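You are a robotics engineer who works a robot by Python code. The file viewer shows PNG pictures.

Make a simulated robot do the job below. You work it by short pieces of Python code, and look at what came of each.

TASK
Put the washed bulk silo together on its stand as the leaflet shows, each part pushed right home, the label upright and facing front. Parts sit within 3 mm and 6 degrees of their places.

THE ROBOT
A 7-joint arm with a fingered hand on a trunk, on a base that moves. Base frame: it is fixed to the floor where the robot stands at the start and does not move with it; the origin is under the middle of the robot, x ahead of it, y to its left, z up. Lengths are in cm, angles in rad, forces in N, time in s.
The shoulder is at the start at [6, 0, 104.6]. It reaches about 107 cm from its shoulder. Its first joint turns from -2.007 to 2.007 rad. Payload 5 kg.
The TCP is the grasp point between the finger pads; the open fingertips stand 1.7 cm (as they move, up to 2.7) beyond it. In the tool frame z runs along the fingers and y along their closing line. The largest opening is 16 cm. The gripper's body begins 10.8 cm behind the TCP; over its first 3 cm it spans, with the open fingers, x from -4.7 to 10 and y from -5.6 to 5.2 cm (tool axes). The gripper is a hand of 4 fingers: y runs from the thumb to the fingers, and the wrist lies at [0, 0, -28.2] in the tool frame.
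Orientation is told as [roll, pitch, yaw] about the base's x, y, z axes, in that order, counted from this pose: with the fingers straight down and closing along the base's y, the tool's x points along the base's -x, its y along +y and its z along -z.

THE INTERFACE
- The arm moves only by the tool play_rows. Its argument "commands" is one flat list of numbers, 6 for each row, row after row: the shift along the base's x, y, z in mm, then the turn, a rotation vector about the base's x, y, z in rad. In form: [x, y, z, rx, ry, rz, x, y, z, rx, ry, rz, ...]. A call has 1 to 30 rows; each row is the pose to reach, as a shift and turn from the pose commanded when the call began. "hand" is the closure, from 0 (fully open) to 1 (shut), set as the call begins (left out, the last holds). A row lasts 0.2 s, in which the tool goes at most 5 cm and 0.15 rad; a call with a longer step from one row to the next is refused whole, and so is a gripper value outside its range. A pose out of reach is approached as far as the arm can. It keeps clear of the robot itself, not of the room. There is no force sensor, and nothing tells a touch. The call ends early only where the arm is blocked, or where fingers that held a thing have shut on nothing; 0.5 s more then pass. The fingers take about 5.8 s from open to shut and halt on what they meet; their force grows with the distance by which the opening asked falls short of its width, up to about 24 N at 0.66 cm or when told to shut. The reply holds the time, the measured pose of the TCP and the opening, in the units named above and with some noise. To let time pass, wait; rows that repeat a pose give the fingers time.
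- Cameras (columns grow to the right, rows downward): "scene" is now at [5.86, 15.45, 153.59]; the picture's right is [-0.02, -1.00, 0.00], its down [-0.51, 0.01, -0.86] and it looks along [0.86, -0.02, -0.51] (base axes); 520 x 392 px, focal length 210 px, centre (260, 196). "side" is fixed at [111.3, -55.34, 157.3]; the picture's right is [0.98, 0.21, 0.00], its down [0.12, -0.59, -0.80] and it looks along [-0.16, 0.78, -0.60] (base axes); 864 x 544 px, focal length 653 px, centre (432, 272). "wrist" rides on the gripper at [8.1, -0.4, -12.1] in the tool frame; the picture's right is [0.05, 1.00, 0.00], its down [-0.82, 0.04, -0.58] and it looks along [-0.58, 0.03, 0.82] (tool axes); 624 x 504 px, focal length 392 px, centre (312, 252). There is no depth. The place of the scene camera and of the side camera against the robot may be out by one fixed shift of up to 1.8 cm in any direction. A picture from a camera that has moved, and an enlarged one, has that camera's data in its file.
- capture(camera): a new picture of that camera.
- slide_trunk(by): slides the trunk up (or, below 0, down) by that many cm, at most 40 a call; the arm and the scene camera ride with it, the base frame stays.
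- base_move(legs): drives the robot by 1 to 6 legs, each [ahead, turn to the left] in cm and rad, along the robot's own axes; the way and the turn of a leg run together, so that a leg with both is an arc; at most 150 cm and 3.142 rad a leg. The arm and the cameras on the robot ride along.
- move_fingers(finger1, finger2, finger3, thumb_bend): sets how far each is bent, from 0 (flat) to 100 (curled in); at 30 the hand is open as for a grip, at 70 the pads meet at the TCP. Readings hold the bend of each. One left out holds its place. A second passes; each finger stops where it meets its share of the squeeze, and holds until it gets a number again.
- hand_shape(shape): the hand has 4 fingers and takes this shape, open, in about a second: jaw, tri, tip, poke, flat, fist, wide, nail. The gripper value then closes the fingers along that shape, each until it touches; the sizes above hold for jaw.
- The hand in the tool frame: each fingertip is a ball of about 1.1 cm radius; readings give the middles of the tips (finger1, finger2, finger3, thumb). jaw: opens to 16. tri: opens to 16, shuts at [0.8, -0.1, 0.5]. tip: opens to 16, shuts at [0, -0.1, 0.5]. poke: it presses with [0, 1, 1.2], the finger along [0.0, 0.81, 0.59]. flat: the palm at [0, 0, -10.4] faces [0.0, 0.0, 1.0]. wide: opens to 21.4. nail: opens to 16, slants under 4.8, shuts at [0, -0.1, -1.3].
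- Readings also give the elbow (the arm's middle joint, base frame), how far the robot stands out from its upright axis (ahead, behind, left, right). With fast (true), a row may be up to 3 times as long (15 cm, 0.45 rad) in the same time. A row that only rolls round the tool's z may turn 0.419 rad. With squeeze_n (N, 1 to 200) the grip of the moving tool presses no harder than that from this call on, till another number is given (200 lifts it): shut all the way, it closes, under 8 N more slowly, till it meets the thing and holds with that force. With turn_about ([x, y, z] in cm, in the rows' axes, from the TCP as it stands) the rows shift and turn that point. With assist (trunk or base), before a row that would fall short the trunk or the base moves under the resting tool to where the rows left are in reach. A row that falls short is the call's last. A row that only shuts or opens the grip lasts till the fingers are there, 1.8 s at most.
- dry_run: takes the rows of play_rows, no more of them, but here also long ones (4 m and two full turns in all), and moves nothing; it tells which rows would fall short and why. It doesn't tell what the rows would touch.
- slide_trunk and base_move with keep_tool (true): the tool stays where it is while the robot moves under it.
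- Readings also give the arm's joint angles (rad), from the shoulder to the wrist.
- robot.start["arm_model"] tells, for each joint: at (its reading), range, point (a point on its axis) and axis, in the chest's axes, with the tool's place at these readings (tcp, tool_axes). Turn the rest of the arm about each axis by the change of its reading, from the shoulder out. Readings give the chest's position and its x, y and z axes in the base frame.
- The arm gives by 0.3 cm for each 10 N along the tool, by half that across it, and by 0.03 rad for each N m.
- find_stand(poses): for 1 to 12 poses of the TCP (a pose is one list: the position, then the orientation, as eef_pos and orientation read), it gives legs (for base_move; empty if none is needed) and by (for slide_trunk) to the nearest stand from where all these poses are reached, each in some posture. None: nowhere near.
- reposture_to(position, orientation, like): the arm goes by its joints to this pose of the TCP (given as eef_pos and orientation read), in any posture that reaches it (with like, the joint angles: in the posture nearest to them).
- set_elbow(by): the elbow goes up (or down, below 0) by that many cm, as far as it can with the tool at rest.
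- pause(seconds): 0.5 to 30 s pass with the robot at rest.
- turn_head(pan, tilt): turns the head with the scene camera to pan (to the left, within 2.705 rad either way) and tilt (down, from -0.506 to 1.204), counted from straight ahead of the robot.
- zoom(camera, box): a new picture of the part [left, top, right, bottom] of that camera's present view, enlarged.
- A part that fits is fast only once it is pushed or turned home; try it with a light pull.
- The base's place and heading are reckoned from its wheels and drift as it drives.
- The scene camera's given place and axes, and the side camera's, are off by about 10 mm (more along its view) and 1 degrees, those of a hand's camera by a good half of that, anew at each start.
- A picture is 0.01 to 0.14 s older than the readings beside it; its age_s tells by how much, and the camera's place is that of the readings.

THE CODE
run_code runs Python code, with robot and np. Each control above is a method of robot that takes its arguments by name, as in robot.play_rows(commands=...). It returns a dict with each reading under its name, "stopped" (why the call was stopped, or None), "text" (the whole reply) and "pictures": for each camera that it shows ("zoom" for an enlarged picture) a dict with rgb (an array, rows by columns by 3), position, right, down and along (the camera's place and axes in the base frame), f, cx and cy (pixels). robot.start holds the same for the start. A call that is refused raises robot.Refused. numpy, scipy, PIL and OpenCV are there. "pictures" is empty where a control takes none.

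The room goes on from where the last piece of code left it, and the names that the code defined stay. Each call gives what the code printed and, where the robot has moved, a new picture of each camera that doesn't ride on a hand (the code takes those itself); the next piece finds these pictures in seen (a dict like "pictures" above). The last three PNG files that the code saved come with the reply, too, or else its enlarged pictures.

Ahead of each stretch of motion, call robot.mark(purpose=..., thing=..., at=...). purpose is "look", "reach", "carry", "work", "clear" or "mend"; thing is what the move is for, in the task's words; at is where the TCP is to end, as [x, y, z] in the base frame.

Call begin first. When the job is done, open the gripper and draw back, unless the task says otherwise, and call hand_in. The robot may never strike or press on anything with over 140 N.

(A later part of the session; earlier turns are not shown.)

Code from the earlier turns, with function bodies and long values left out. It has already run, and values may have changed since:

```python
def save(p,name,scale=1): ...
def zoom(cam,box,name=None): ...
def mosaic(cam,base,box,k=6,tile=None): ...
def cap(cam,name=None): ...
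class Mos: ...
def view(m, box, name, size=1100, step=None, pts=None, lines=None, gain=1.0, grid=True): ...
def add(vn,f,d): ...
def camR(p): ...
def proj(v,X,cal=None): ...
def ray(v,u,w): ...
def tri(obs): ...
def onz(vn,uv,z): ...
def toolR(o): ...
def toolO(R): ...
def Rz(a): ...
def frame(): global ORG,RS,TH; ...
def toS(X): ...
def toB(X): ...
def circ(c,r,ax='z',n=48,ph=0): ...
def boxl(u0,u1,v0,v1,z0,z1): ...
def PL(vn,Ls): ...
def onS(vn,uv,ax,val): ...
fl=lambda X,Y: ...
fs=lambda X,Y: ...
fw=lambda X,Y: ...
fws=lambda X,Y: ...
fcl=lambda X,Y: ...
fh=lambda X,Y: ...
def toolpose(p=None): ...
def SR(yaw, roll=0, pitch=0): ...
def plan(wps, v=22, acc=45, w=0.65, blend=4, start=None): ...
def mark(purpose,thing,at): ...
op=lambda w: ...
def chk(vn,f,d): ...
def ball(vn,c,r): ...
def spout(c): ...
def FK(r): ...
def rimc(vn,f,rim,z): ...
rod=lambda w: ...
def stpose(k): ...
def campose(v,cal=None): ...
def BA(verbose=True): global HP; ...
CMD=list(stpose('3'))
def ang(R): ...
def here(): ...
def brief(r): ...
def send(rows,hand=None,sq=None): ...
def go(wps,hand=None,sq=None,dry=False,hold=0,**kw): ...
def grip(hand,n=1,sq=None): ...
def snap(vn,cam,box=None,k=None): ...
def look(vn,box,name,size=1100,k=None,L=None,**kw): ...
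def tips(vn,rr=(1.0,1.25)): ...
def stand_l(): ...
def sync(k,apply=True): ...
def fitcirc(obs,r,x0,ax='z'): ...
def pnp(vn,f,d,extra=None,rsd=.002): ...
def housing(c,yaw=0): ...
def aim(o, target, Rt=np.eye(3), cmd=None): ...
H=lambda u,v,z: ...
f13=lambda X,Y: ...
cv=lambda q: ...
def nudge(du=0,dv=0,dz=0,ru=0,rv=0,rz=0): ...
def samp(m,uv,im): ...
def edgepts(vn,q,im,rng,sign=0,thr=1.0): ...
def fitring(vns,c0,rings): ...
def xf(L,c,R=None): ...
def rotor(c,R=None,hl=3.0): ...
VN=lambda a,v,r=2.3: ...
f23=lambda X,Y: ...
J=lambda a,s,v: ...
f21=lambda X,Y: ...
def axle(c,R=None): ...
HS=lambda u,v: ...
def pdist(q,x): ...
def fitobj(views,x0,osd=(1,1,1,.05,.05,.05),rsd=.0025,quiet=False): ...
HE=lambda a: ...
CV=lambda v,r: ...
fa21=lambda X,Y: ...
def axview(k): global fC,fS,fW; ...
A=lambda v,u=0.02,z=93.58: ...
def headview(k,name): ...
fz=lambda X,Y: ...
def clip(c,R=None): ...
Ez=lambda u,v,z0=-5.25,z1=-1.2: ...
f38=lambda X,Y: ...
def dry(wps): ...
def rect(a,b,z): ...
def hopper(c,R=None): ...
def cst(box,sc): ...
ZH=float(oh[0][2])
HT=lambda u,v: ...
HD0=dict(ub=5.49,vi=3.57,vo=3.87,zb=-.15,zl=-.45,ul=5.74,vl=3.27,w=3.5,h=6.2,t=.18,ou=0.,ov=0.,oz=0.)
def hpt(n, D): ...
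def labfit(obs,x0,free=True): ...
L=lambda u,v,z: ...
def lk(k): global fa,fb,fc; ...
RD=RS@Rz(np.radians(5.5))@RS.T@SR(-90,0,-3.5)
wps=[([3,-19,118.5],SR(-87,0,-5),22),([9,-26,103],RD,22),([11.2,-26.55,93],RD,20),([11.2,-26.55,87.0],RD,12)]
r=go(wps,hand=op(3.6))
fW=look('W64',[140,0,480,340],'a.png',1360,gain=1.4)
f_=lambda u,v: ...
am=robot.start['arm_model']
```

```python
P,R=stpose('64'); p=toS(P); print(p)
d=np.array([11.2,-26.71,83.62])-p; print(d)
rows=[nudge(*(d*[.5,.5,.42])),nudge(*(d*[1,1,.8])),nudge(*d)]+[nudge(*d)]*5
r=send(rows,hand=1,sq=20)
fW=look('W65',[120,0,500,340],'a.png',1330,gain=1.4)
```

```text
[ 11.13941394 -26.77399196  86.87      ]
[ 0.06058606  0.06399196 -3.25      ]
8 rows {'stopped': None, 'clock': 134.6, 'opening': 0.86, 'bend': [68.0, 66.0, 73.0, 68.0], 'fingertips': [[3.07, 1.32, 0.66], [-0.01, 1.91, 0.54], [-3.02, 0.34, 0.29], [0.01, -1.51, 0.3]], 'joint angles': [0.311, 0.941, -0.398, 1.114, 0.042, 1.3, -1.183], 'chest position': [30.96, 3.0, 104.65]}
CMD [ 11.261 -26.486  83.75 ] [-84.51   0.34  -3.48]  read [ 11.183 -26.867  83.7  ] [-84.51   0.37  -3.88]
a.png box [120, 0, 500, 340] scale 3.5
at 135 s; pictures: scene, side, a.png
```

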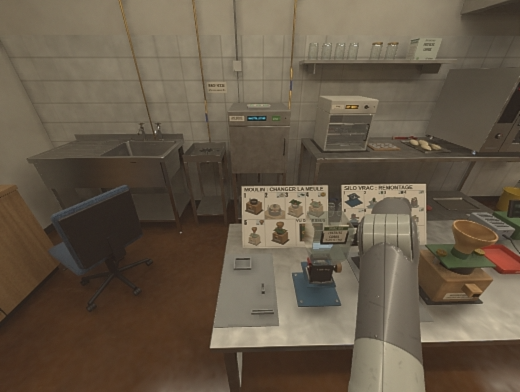

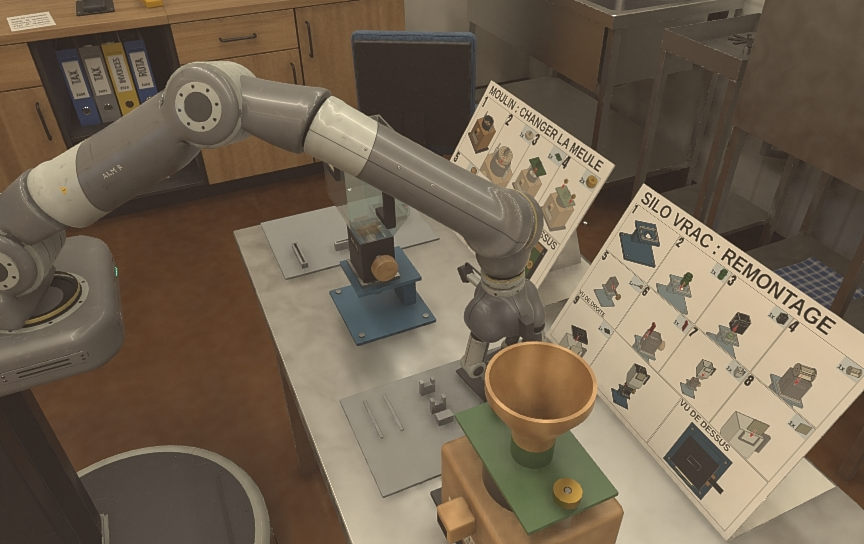

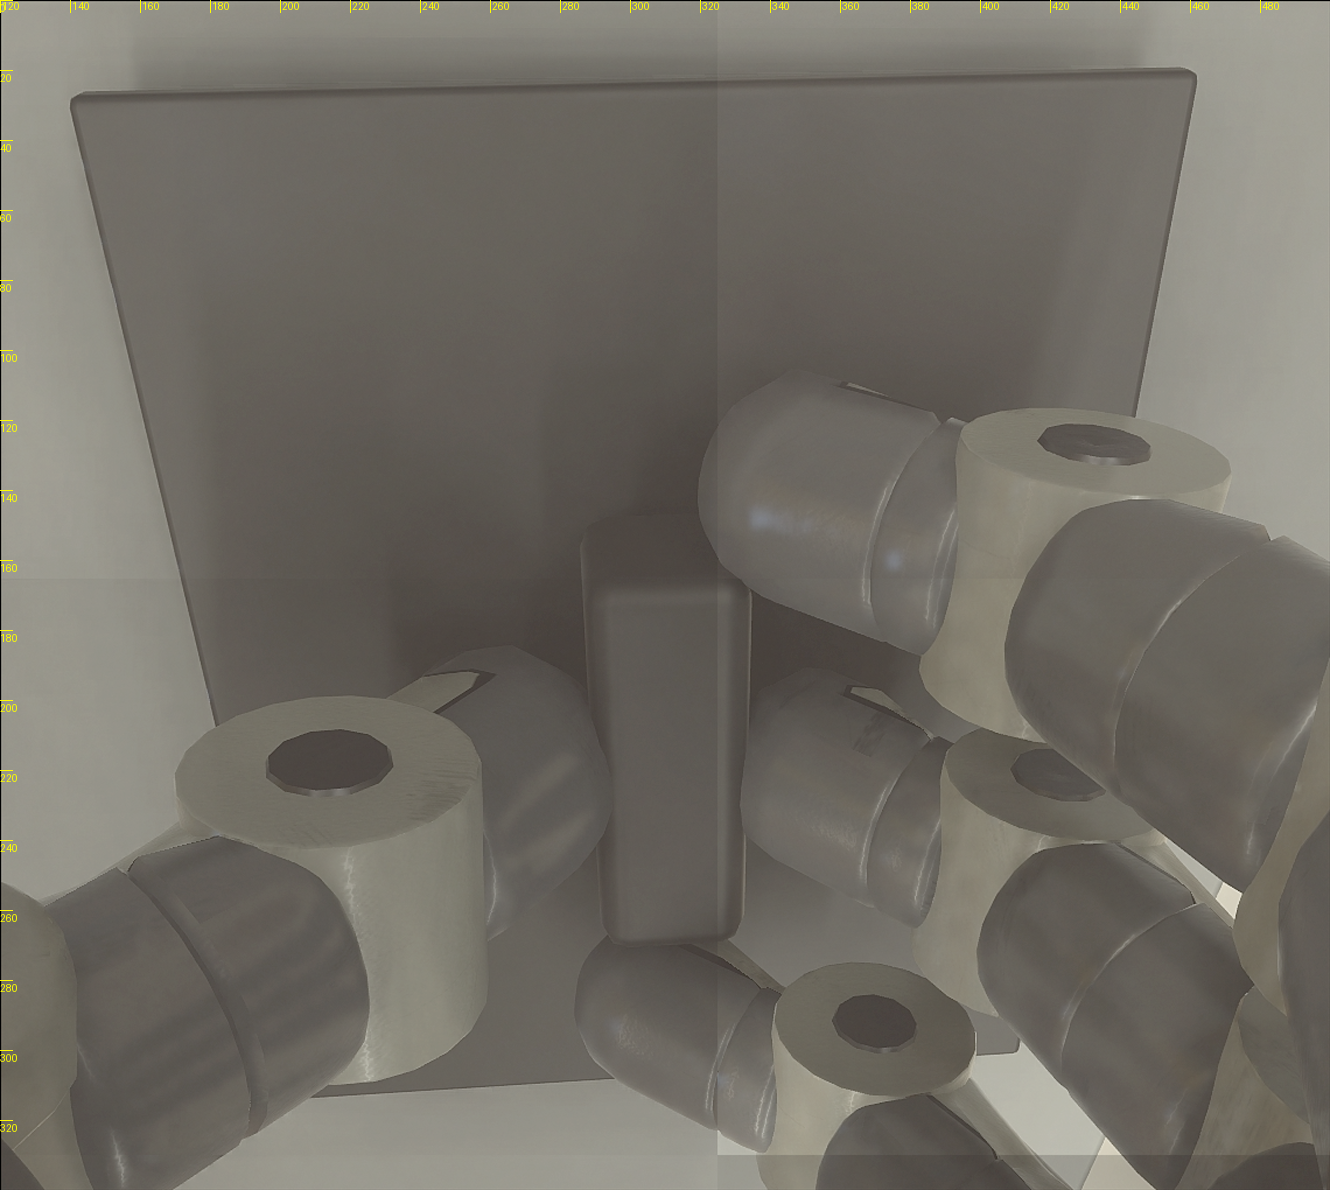

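```python
LP=lambda u,v:(5.*u,6.*v,0.)
seg=lambda a,b:np.linspace(a,b,30)
od=fitobj([('W65',fW,{},{LP(-1,1):(69,102),LP(1,1):(1198,76),LP(1,-1):(1019,1052)},[(seg(LP(-1,1),LP(-1,-1)),[(217,725)]),(seg(LP(-1,-1),LP(1,-1)),[(313,1097),(610,1079)])])],[11.1,-26.7,81.55,0,0,.15],osd=(1,1,1,.1,.1,.2))
P,R=stpose('65'); print(toS(P))
p,R=aim(od,[0.35,0,118.3]); print(p,ang(R))
```

```text
W65 [0.1, 0.1, 0.1, -0.2, -0.1, 0.1, -0.1, -0.1, 0.2]
object [ 11.455 -26.733  81.667] rot U,V,z deg [ 0.01 -0.13  9.17] sd [0.008 0.007 0.013] [0.13 0.23 0.07]
[ 11.18316967 -26.86718764  83.7       ]
[  0.20211131   0.27492223 120.38282994] [-93.66269746  -0.22604366  -3.3671134 ]
at 135 s; pictures: none, as the robot has not moved
```

```python
p,R=aim(od,[0.35,0,117.3])
p0=toS(CMD[0])
mark('carry','lid',[-0.15,0.27,116.9])
wps=[(p0+[0,0,2.5],None,8),([9,-26,103],None,20),([3,-20,121.3],R,20),([p[0],p[1],121.3],R,20),(p,R,7)]
go(wps,dry=True,blend=3)
r=go(wps,blend=3)
fW=look('W66',[120,0,500,340],'a.png',1330,gain=1.4)
fS=look('S66',[305,80,425,190],'b.png',1320,gain=1.4)
fC=look('C66',[295,190,370,250],'c.png',1350,gain=1.5)
```

```text
18 every row is in reach
fingertips at the last pose, as now bent (base frame): [[81.9, 33.7, 118.8], [83.9, 31.4, 118.9], [84.1, 28.0, 119.1], [81.0, 29.6, 118.9]]
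18 rows {'stopped': None, 'clock': 138.6, 'opening': 0.8, 'bend': [69.0, 66.0, 72.0, 68.0], 'fingertips': [[3.07, 1.32, 0.66], [-0.01, 1.91, 0.54], [-2.98, 0.54, 0.53], [0.01, -1.51, 0.3]], 'joint angles': [-0.208, 0.216, -0.447, 1.326, -0.506, 1.895, -0.775], 'chest position': [30.97, 3.01, 104.65]}
CMD [  0.202   0.275 119.383] [-93.66  -0.23  -3.37]  read [  0.332   0.092 119.32 ] [-93.26  -0.2   -3.43]
a.png box [120, 0, 500, 340] scale 3.5
b.png box [305, 80, 425, 190] scale 11.0
c.png box [295, 190, 370, 250] scale 18.0
at 139 s; pictures: scene, side, a.png, b.png, c.png
```

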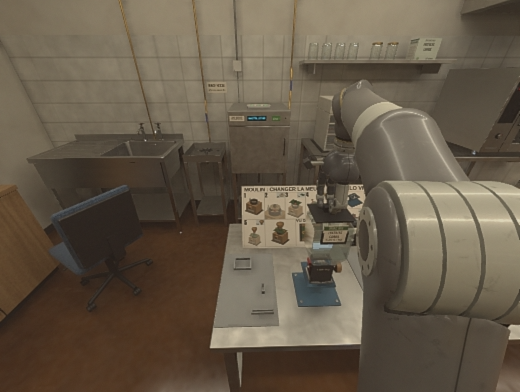

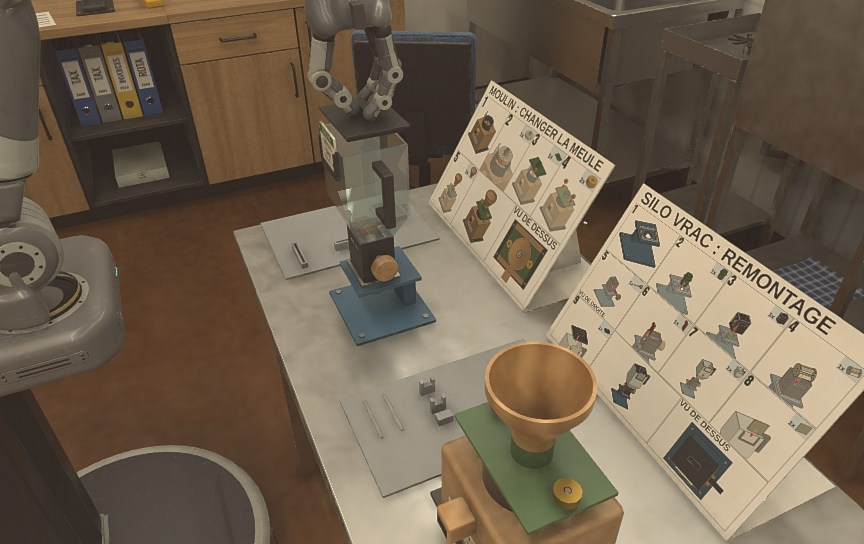

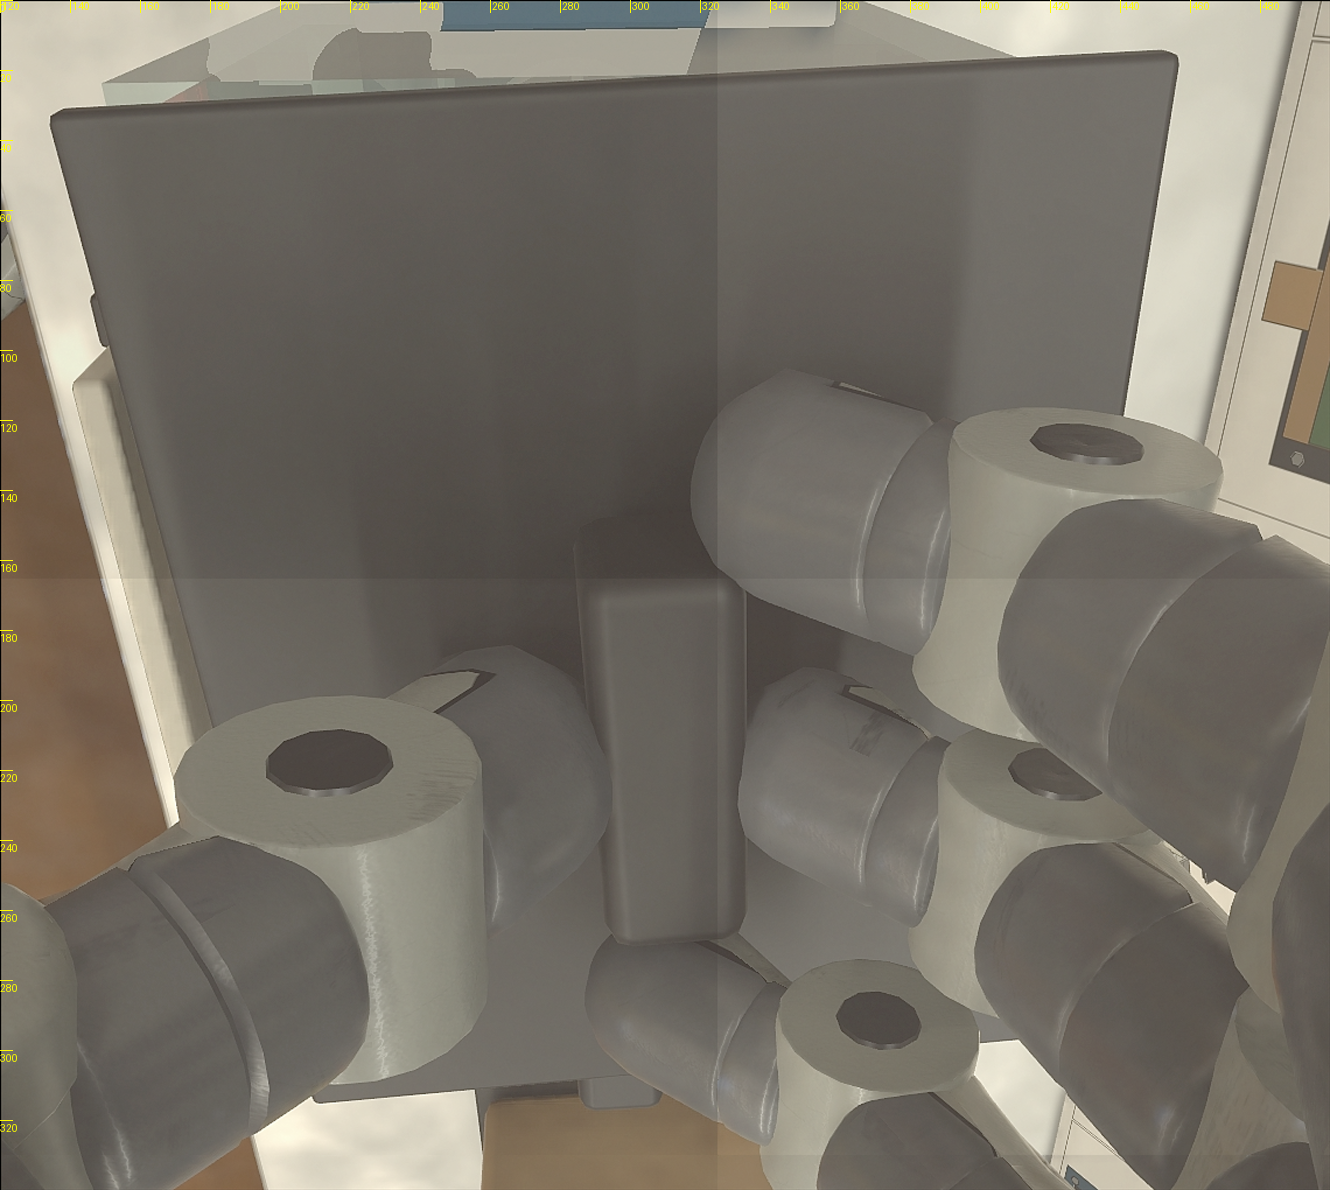

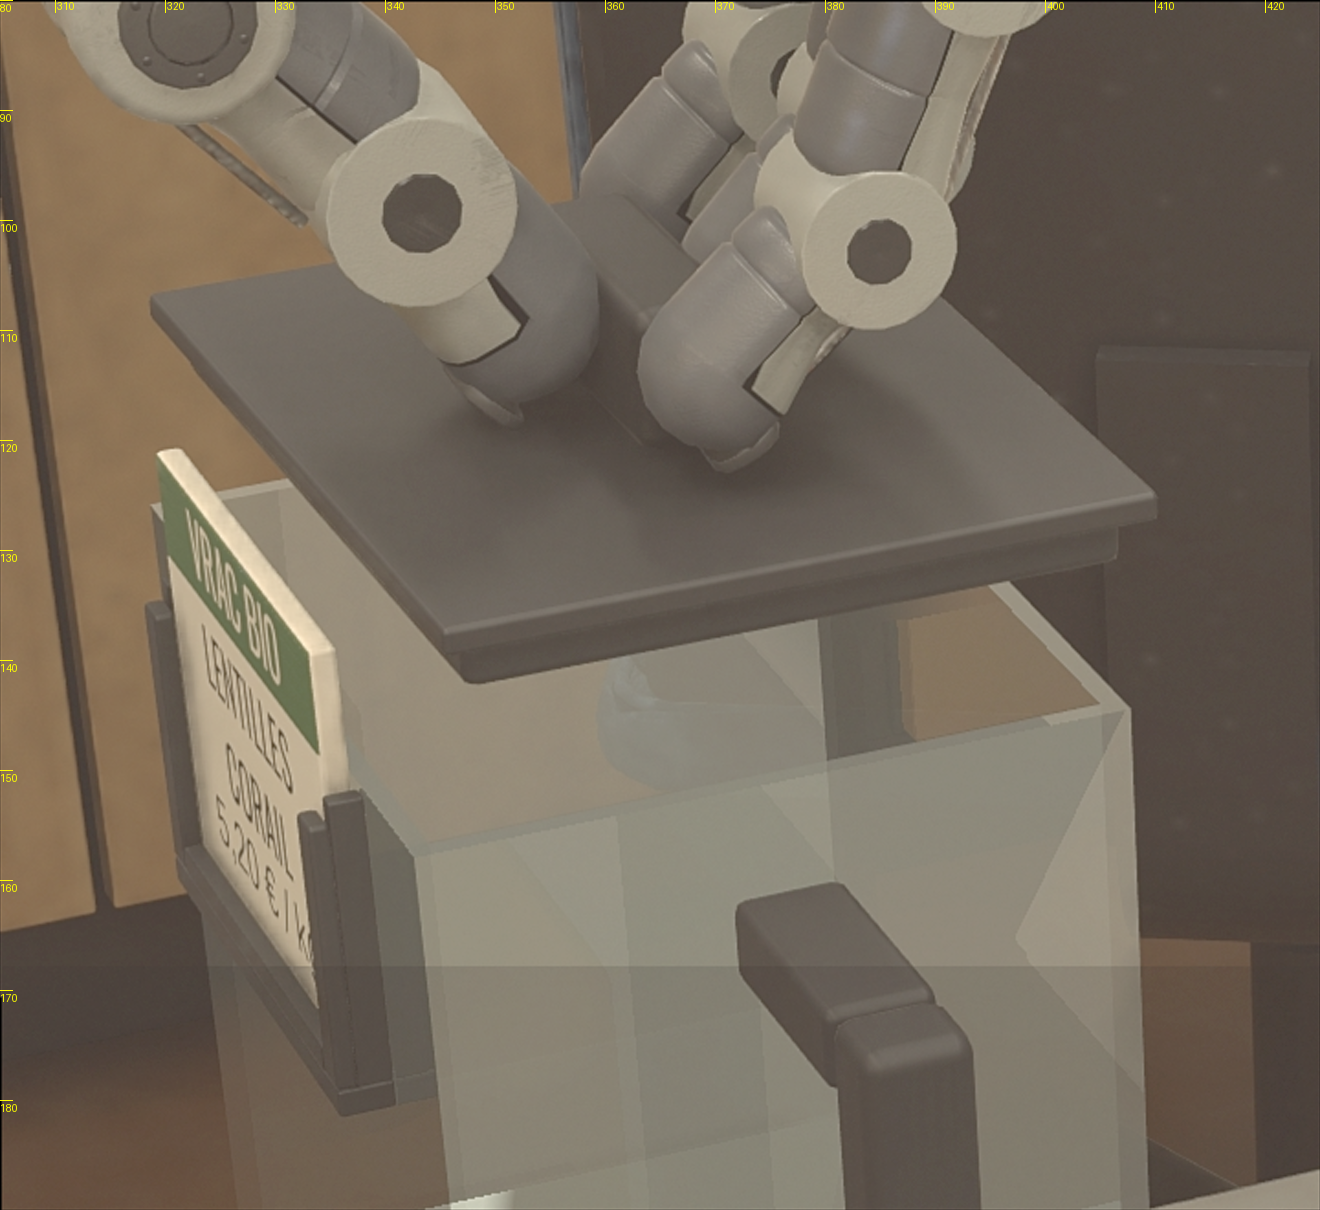

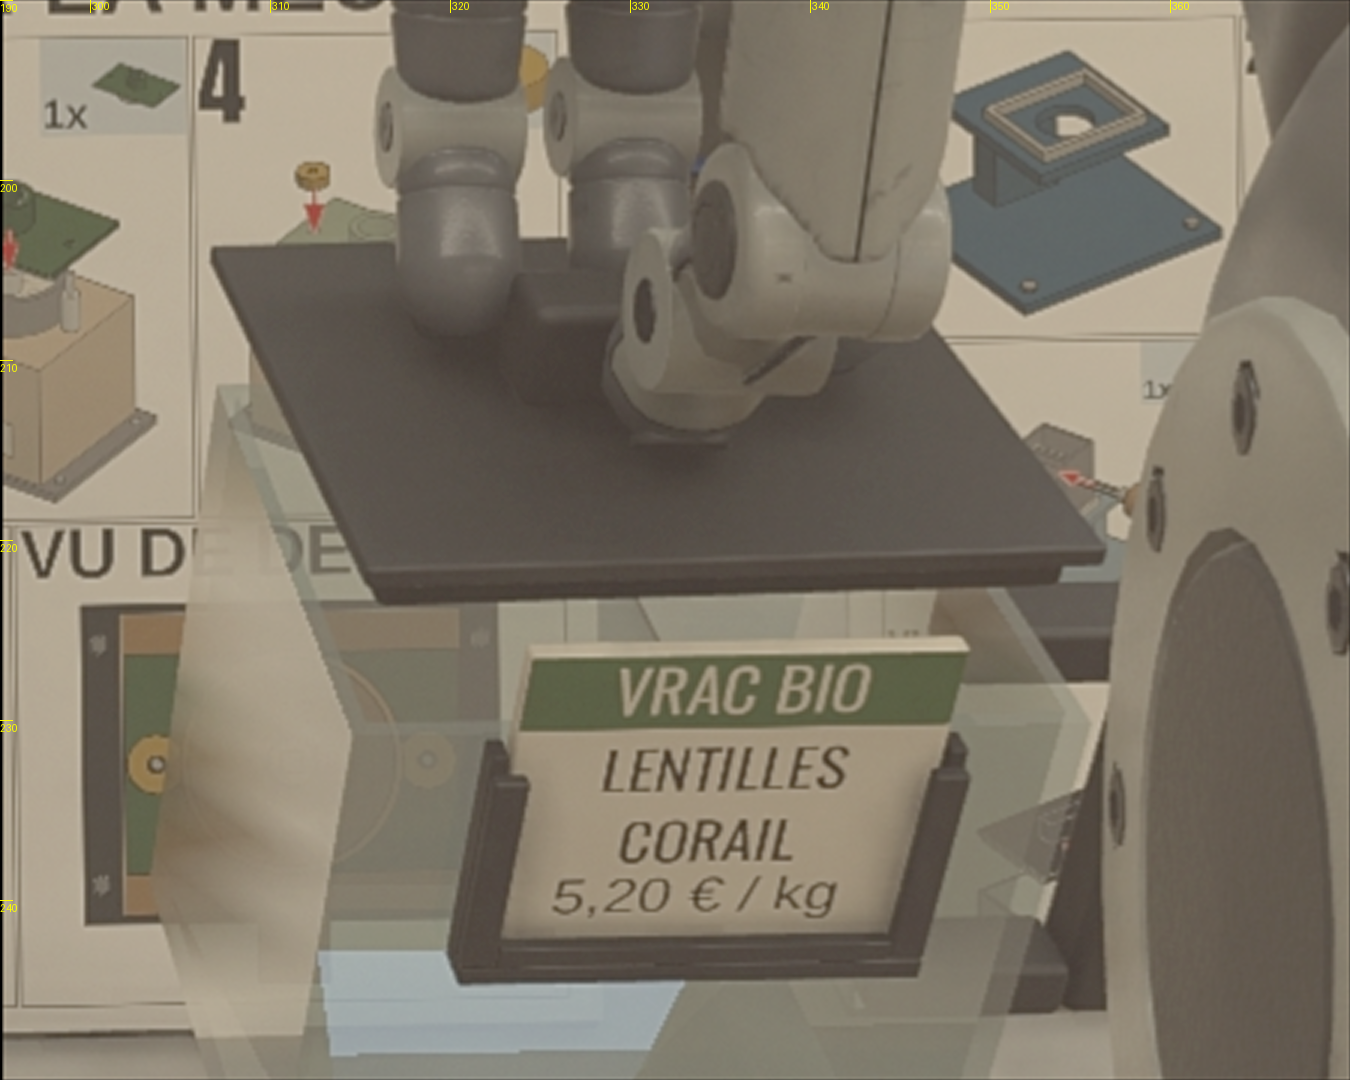

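```python
HP_=lambda n:tuple(float(x) for x in hpt(n,HD0))
CS5={HP_(('top',1,1)):(218,386),HP_(('top',-1,1)):(353,736),HP_(('top',-1,-1)):(1091,723),HP_(('bar',1,0,0)):(485,741),HP_(('lip',1,1,1)):(530,786),HP_(('lip',-1,1,0)):(971,779)}
V=[('S66',fS,{},{LP(-1,1):(148,297),LP(-1,-1):(444,634),LP(1,-1):(1159,494)}),
('C66',fC,CS5,{LP(1,1):(212,248),LP(-1,1):(372,575),LP(-1,-1):(1108,551)}),
('W66',fW,{HP_(('top',-1,1)):(103,84)},{LP(-1,1):(48,120),LP(1,1):(1180,58),LP(-1,-1):(313,1104)},[(seg(LP(-1,1),LP(-1,-1)),[(213,727)]),(seg(LP(-1,-1),LP(1,-1)),[(1018,1040)]),(seg(LP(1,1),LP(1,-1)),[(1124,414)])])]
od=fitobj(V,[0.3,0,117.3],osd=(1,1,1,.1,.1,.2))
c,Rl=od
for p in [(1159,519),(1117,559),(470,686)]:
    print(Rl.T@(onS('S66',fS(*p),1,(c+Rl@[5 if p[0]>800 else -5,-6 if p[1]<530 else -5.63,0])[1])-c))
print('hopper inner',onS('S66',fS(1100,704),2,ZH),onS('S66',fS(1130,709),2,ZH))
```

```text
S66 [-0.2, -0.0, 0.0, 0.1, 0.2, 0.1]
C66 [-0.0, 0.0, -0.0, 0.0, -0.0, 0.1, 0.0, -0.1, 0.1, 0.0, -0.0, -0.0, -0.1, -0.0, -0.1, -0.0, 0.2, -0.0]
W66 [0.0, 0.0, 0.1, -0.2, -0.1, 0.1, 0.3, 0.0, -0.2, -0.1, -0.1]
object [  0.499   0.204 117.349] rot U,V,z deg [0.25 1.07 1.85] sd [0.012 0.014 0.015] [0.11 0.14 0.09]
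true [  0.264   0.103 119.387] [-93.28  -0.32  -3.44] cmd then [  0.202   0.275 119.383] [-93.66  -0.23  -3.37]
[ 4.96728149 -5.99892721 -0.33955698]
[ 4.52122356 -5.61688469 -0.97969433]
[-4.59668477 -5.64233463 -0.93846514]
hopper inner [  4.67  -5.73 114.47] [  4.98  -6.04 114.47]
at 139 s; pictures: none, as the robot has not moved
```

```python
Rt=Rz(np.radians(-.15))
p1,R=aim(od,[0.3,0.05,116.55],Rt); p2,_=aim(od,[0.04,0.0,115.8],Rt)
r=go([(p1,R,2),(p2,R,2)],blend=.2)
fW=look('W67',[120,0,500,340],'a.png',1330,gain=1.4)
fS=look('S67',[305,80,425,190],'b.png',1320,gain=1.4)
fC=look('C67',[295,190,370,250],'c.png',1350,gain=1.5)
```

```text
6 rows {'stopped': None, 'clock': 140.3, 'opening': 0.75, 'bend': [69.0, 66.0, 72.0, 68.0], 'fingertips': [[3.07, 1.32, 0.66], [0.04, 1.84, 0.56], [-2.98, 0.54, 0.53], [0.01, -1.51, 0.3]], 'joint angles': [-0.225, 0.175, -0.447, 1.417, -0.48, 1.789, -0.677], 'chest position': [30.96, 3.01, 104.65]}
CMD [ -0.292   0.091 117.828] [-95.64  -0.61  -4.42]  read [ -0.257   0.011 117.7  ] [-95.27  -0.95  -4.69]
a.png box [120, 0, 500, 340] scale 3.5
b.png box [305, 80, 425, 190] scale 11.0
c.png box [295, 190, 370, 250] scale 18.0
at 140 s; pictures: scene, side, a.png, b.png, c.png
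```

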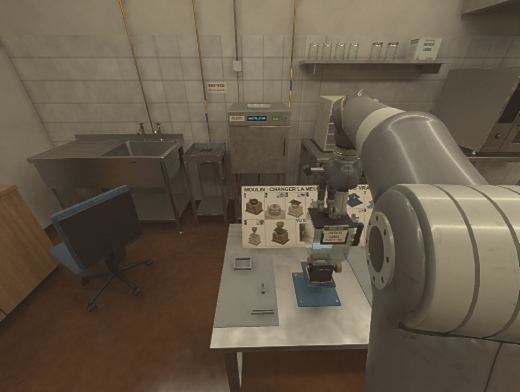

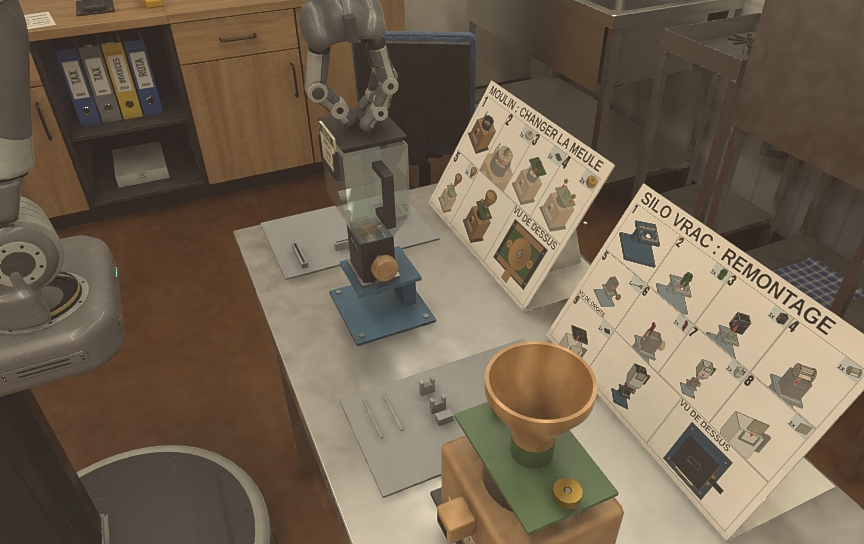

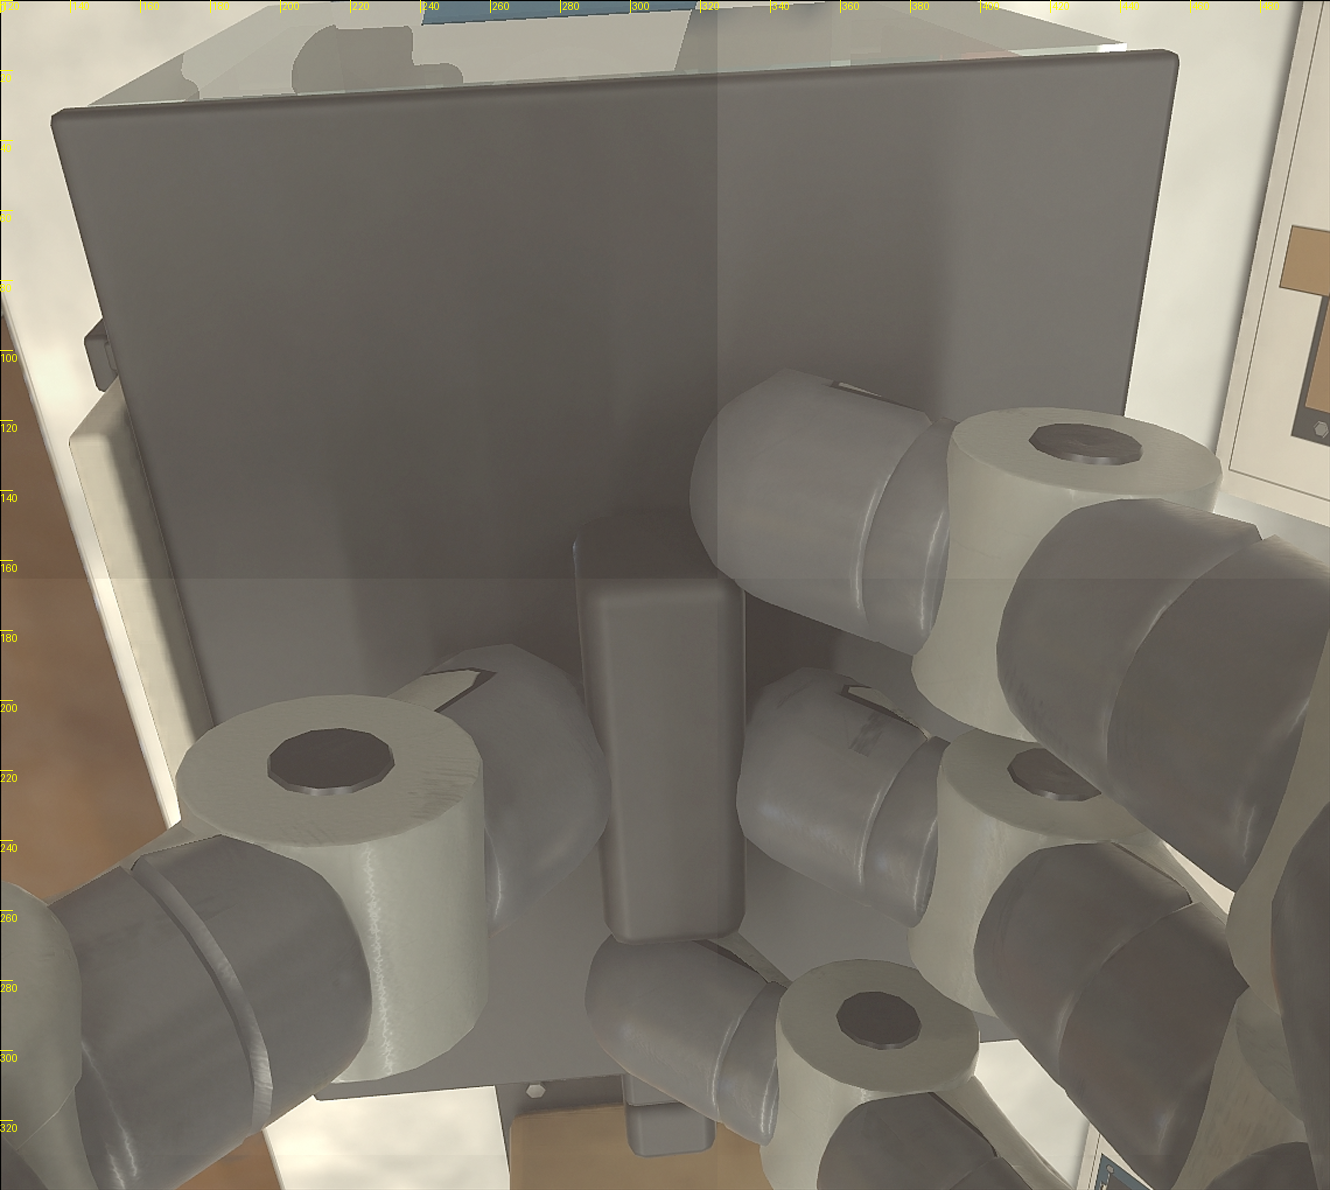

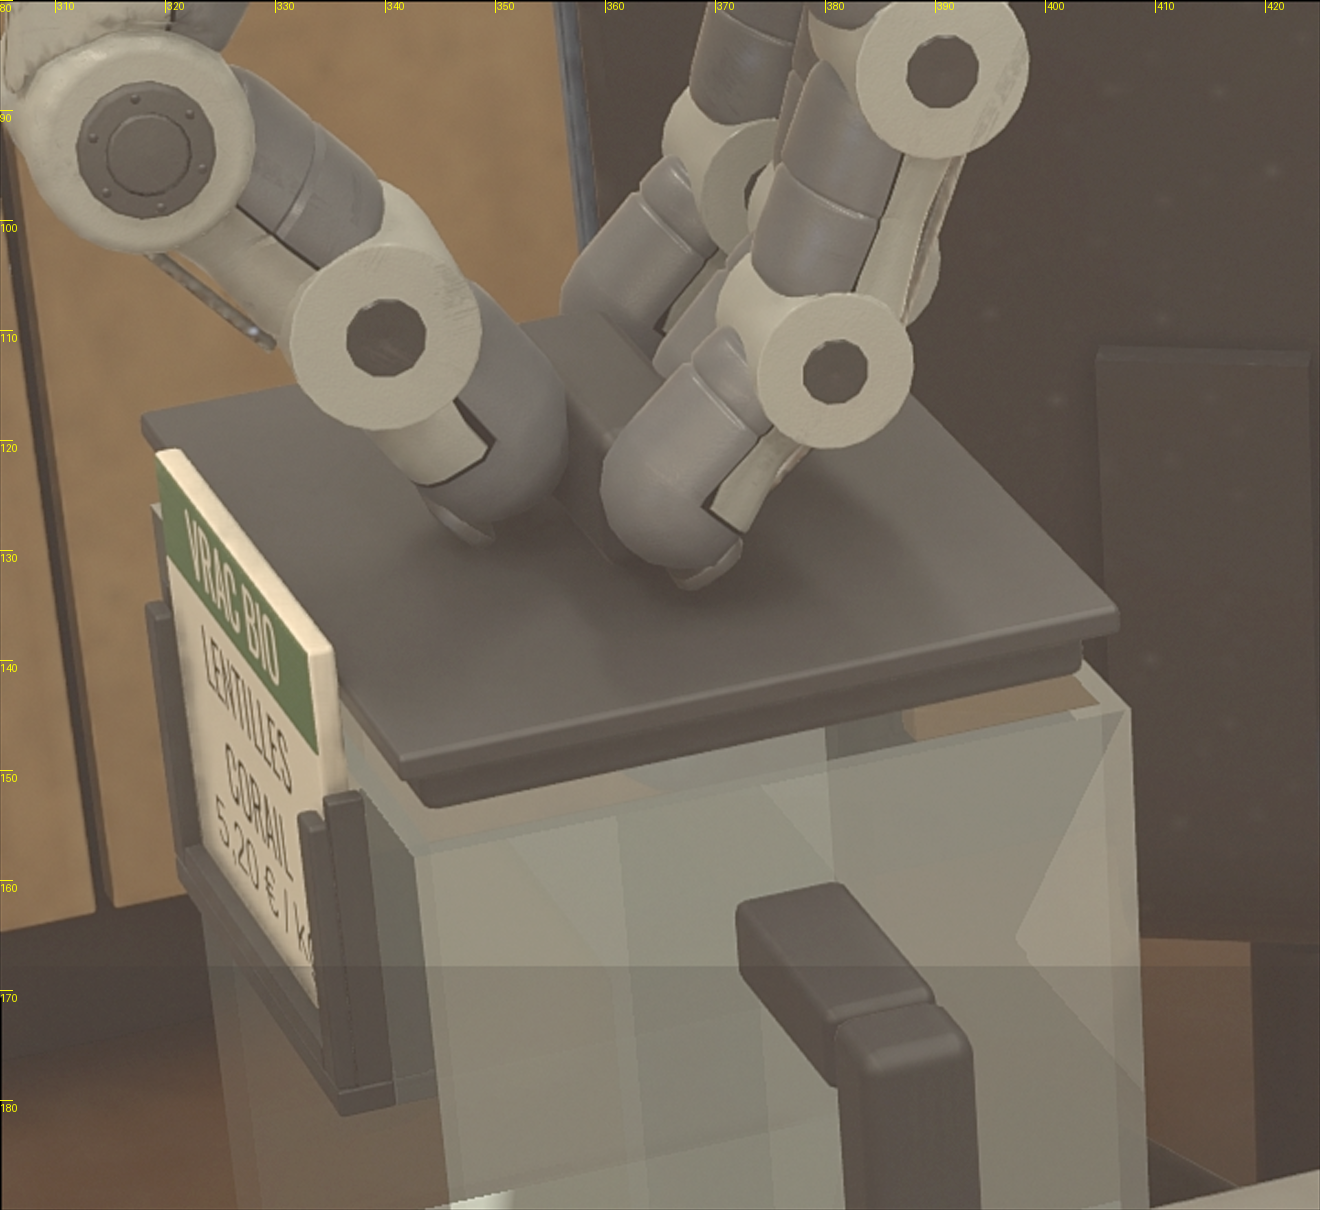

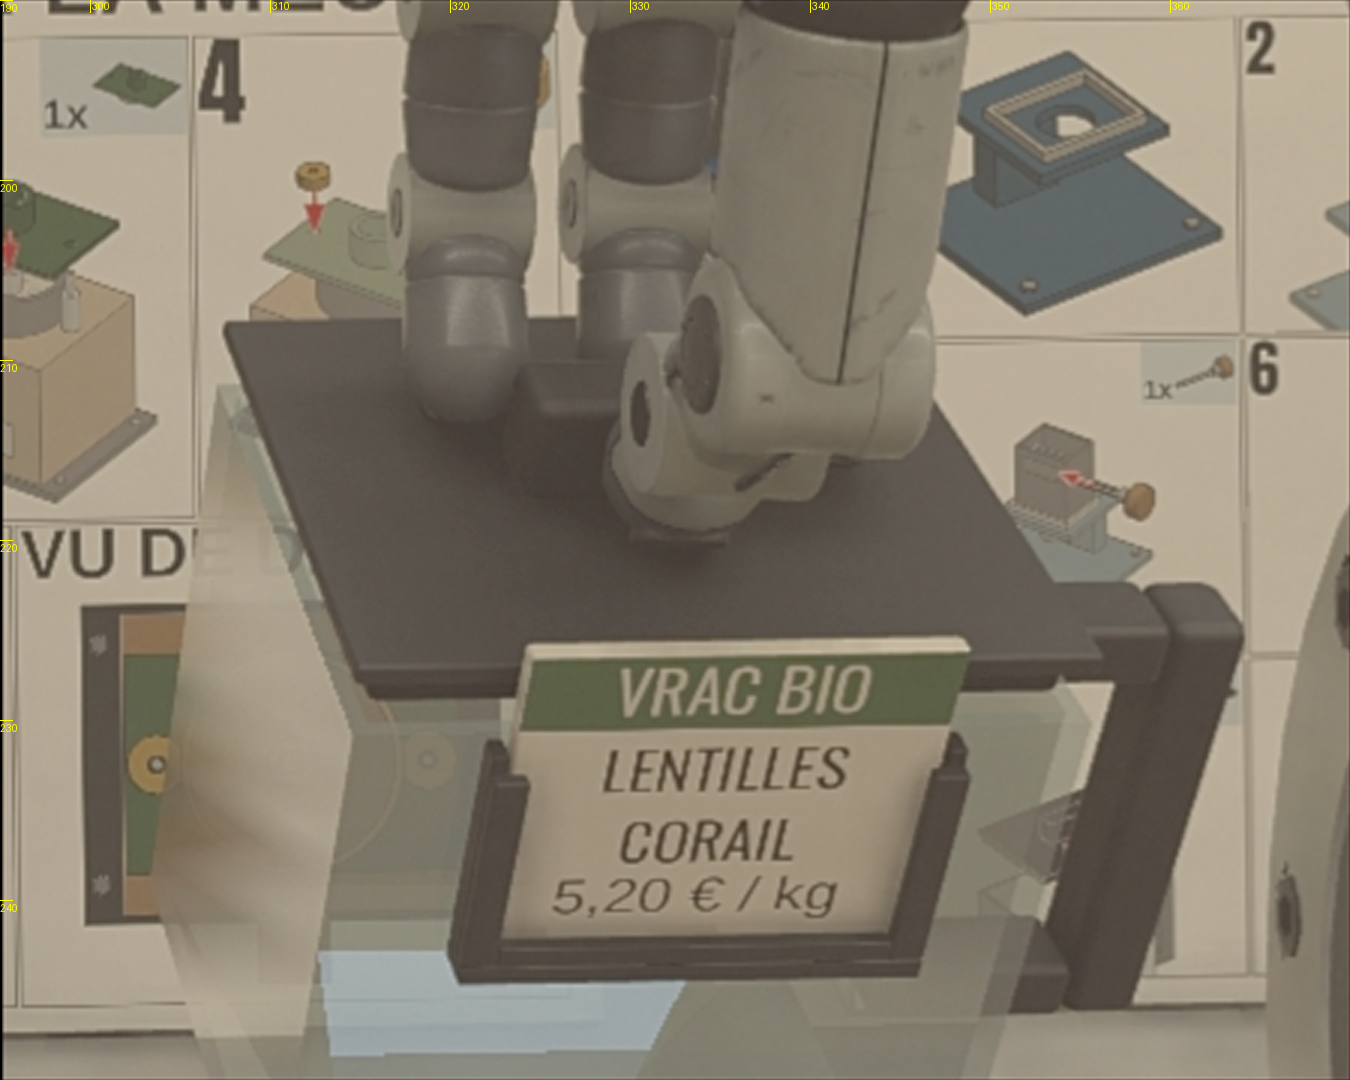

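```python
V=[('S67',fS,{HP_(('top',1,-1)):(1130,709),HP_(('top',-1,-1)):(414,857),HP_(('top',-1,1)):(151,506)},{LP(-1,1):(140,414),LP(-1,-1):(400,760),LP(1,-1):(1120,607)}),
('C67',fC,CS5,{LP(1,1):(224,323),LP(-1,1):(359,668),LP(-1,-1):(1103,658)}),
('W67',fW,{HP_(('top',1,1)):(1127,43),HP_(('top',-1,1)):(88,106)},{LP(-1,1):(49,120),LP(1,1):(1181,56),LP(-1,-1):(315,1101)},[(seg(LP(-1,1),LP(-1,-1)),[(214,724)]),(seg(LP(-1,-1),LP(1,-1)),[(1018,1039)]),(seg(LP(1,1),LP(1,-1)),[(1125,414)])])]
od=fitobj(V,[0.,0,115.8],osd=(1,1,1,.1,.1,.2))
```

```text
S67 [-0.0, -0.1, 0.0, 0.1, -0.1, -0.2, -0.2, -0.0, -0.0, 0.0, 0.2, 0.2]
C67 [-0.1, -0.0, -0.0, 0.0, -0.1, 0.0, -0.0, -0.1, 0.1, 0.0, -0.0, -0.0, -0.0, -0.0, -0.0, 0.2, 0.2, 0.0]
W67 [-0.5, 0.2, 0.1, -0.0, -0.1, -0.3, 0.2, 0.1, 0.3, 0.2, -0.2, -0.0, 0.1]
object [ -0.029   0.046 115.839] rot U,V,z deg [-0.19 -0.35 -0.22] sd [0.01  0.009 0.015] [0.12 0.15 0.07]
true [ -0.324  -0.033 117.881] [-95.39  -1.07  -4.63] cmd then [ -0.292   0.091 117.828] [-95.64  -0.61  -4.42]
at 140 s; pictures: none, as the robot has not moved
```

```python
c_=lambda z:nudge(.03,-.04,z,.15,.3,.12)
r=send([c_(-.08),c_(-.25),c_(-.45),c_(-.68)])
fW=look('W68',[120,0,500,340],'a.png',1330,gain=1.4)
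fS=look('S68',[305,80,425,190],'b.png',1320,gain=1.4)
fC=look('C68',[295,190,370,250],'c.png',1350,gain=1.5)
```

```text
4 rows {'stopped': None, 'clock': 141.5, 'opening': 0.75, 'bend': [69.0, 66.0, 72.0, 68.0], 'fingertips': [[3.07, 1.32, 0.66], [0.04, 1.84, 0.56], [-2.98, 0.54, 0.53], [0.01, -1.51, 0.3]], 'joint angles': [-0.222, 0.18, -0.447, 1.428, -0.468, 1.778, -0.679], 'chest position': [30.95, 3.0, 104.65]}
CMD [ -0.262   0.051 117.148] [-95.53  -0.45  -4.12]  read [ -0.206  -0.124 117.01 ] [-95.48  -0.47  -4.27]
a.png box [120, 0, 500, 340] scale 3.5
b.png box [305, 80, 425, 190] scale 11.0
c.png box [295, 190, 370, 250] scale 18.0
at 141 s; pictures: scene, side, a.png, b.png, c.png
```

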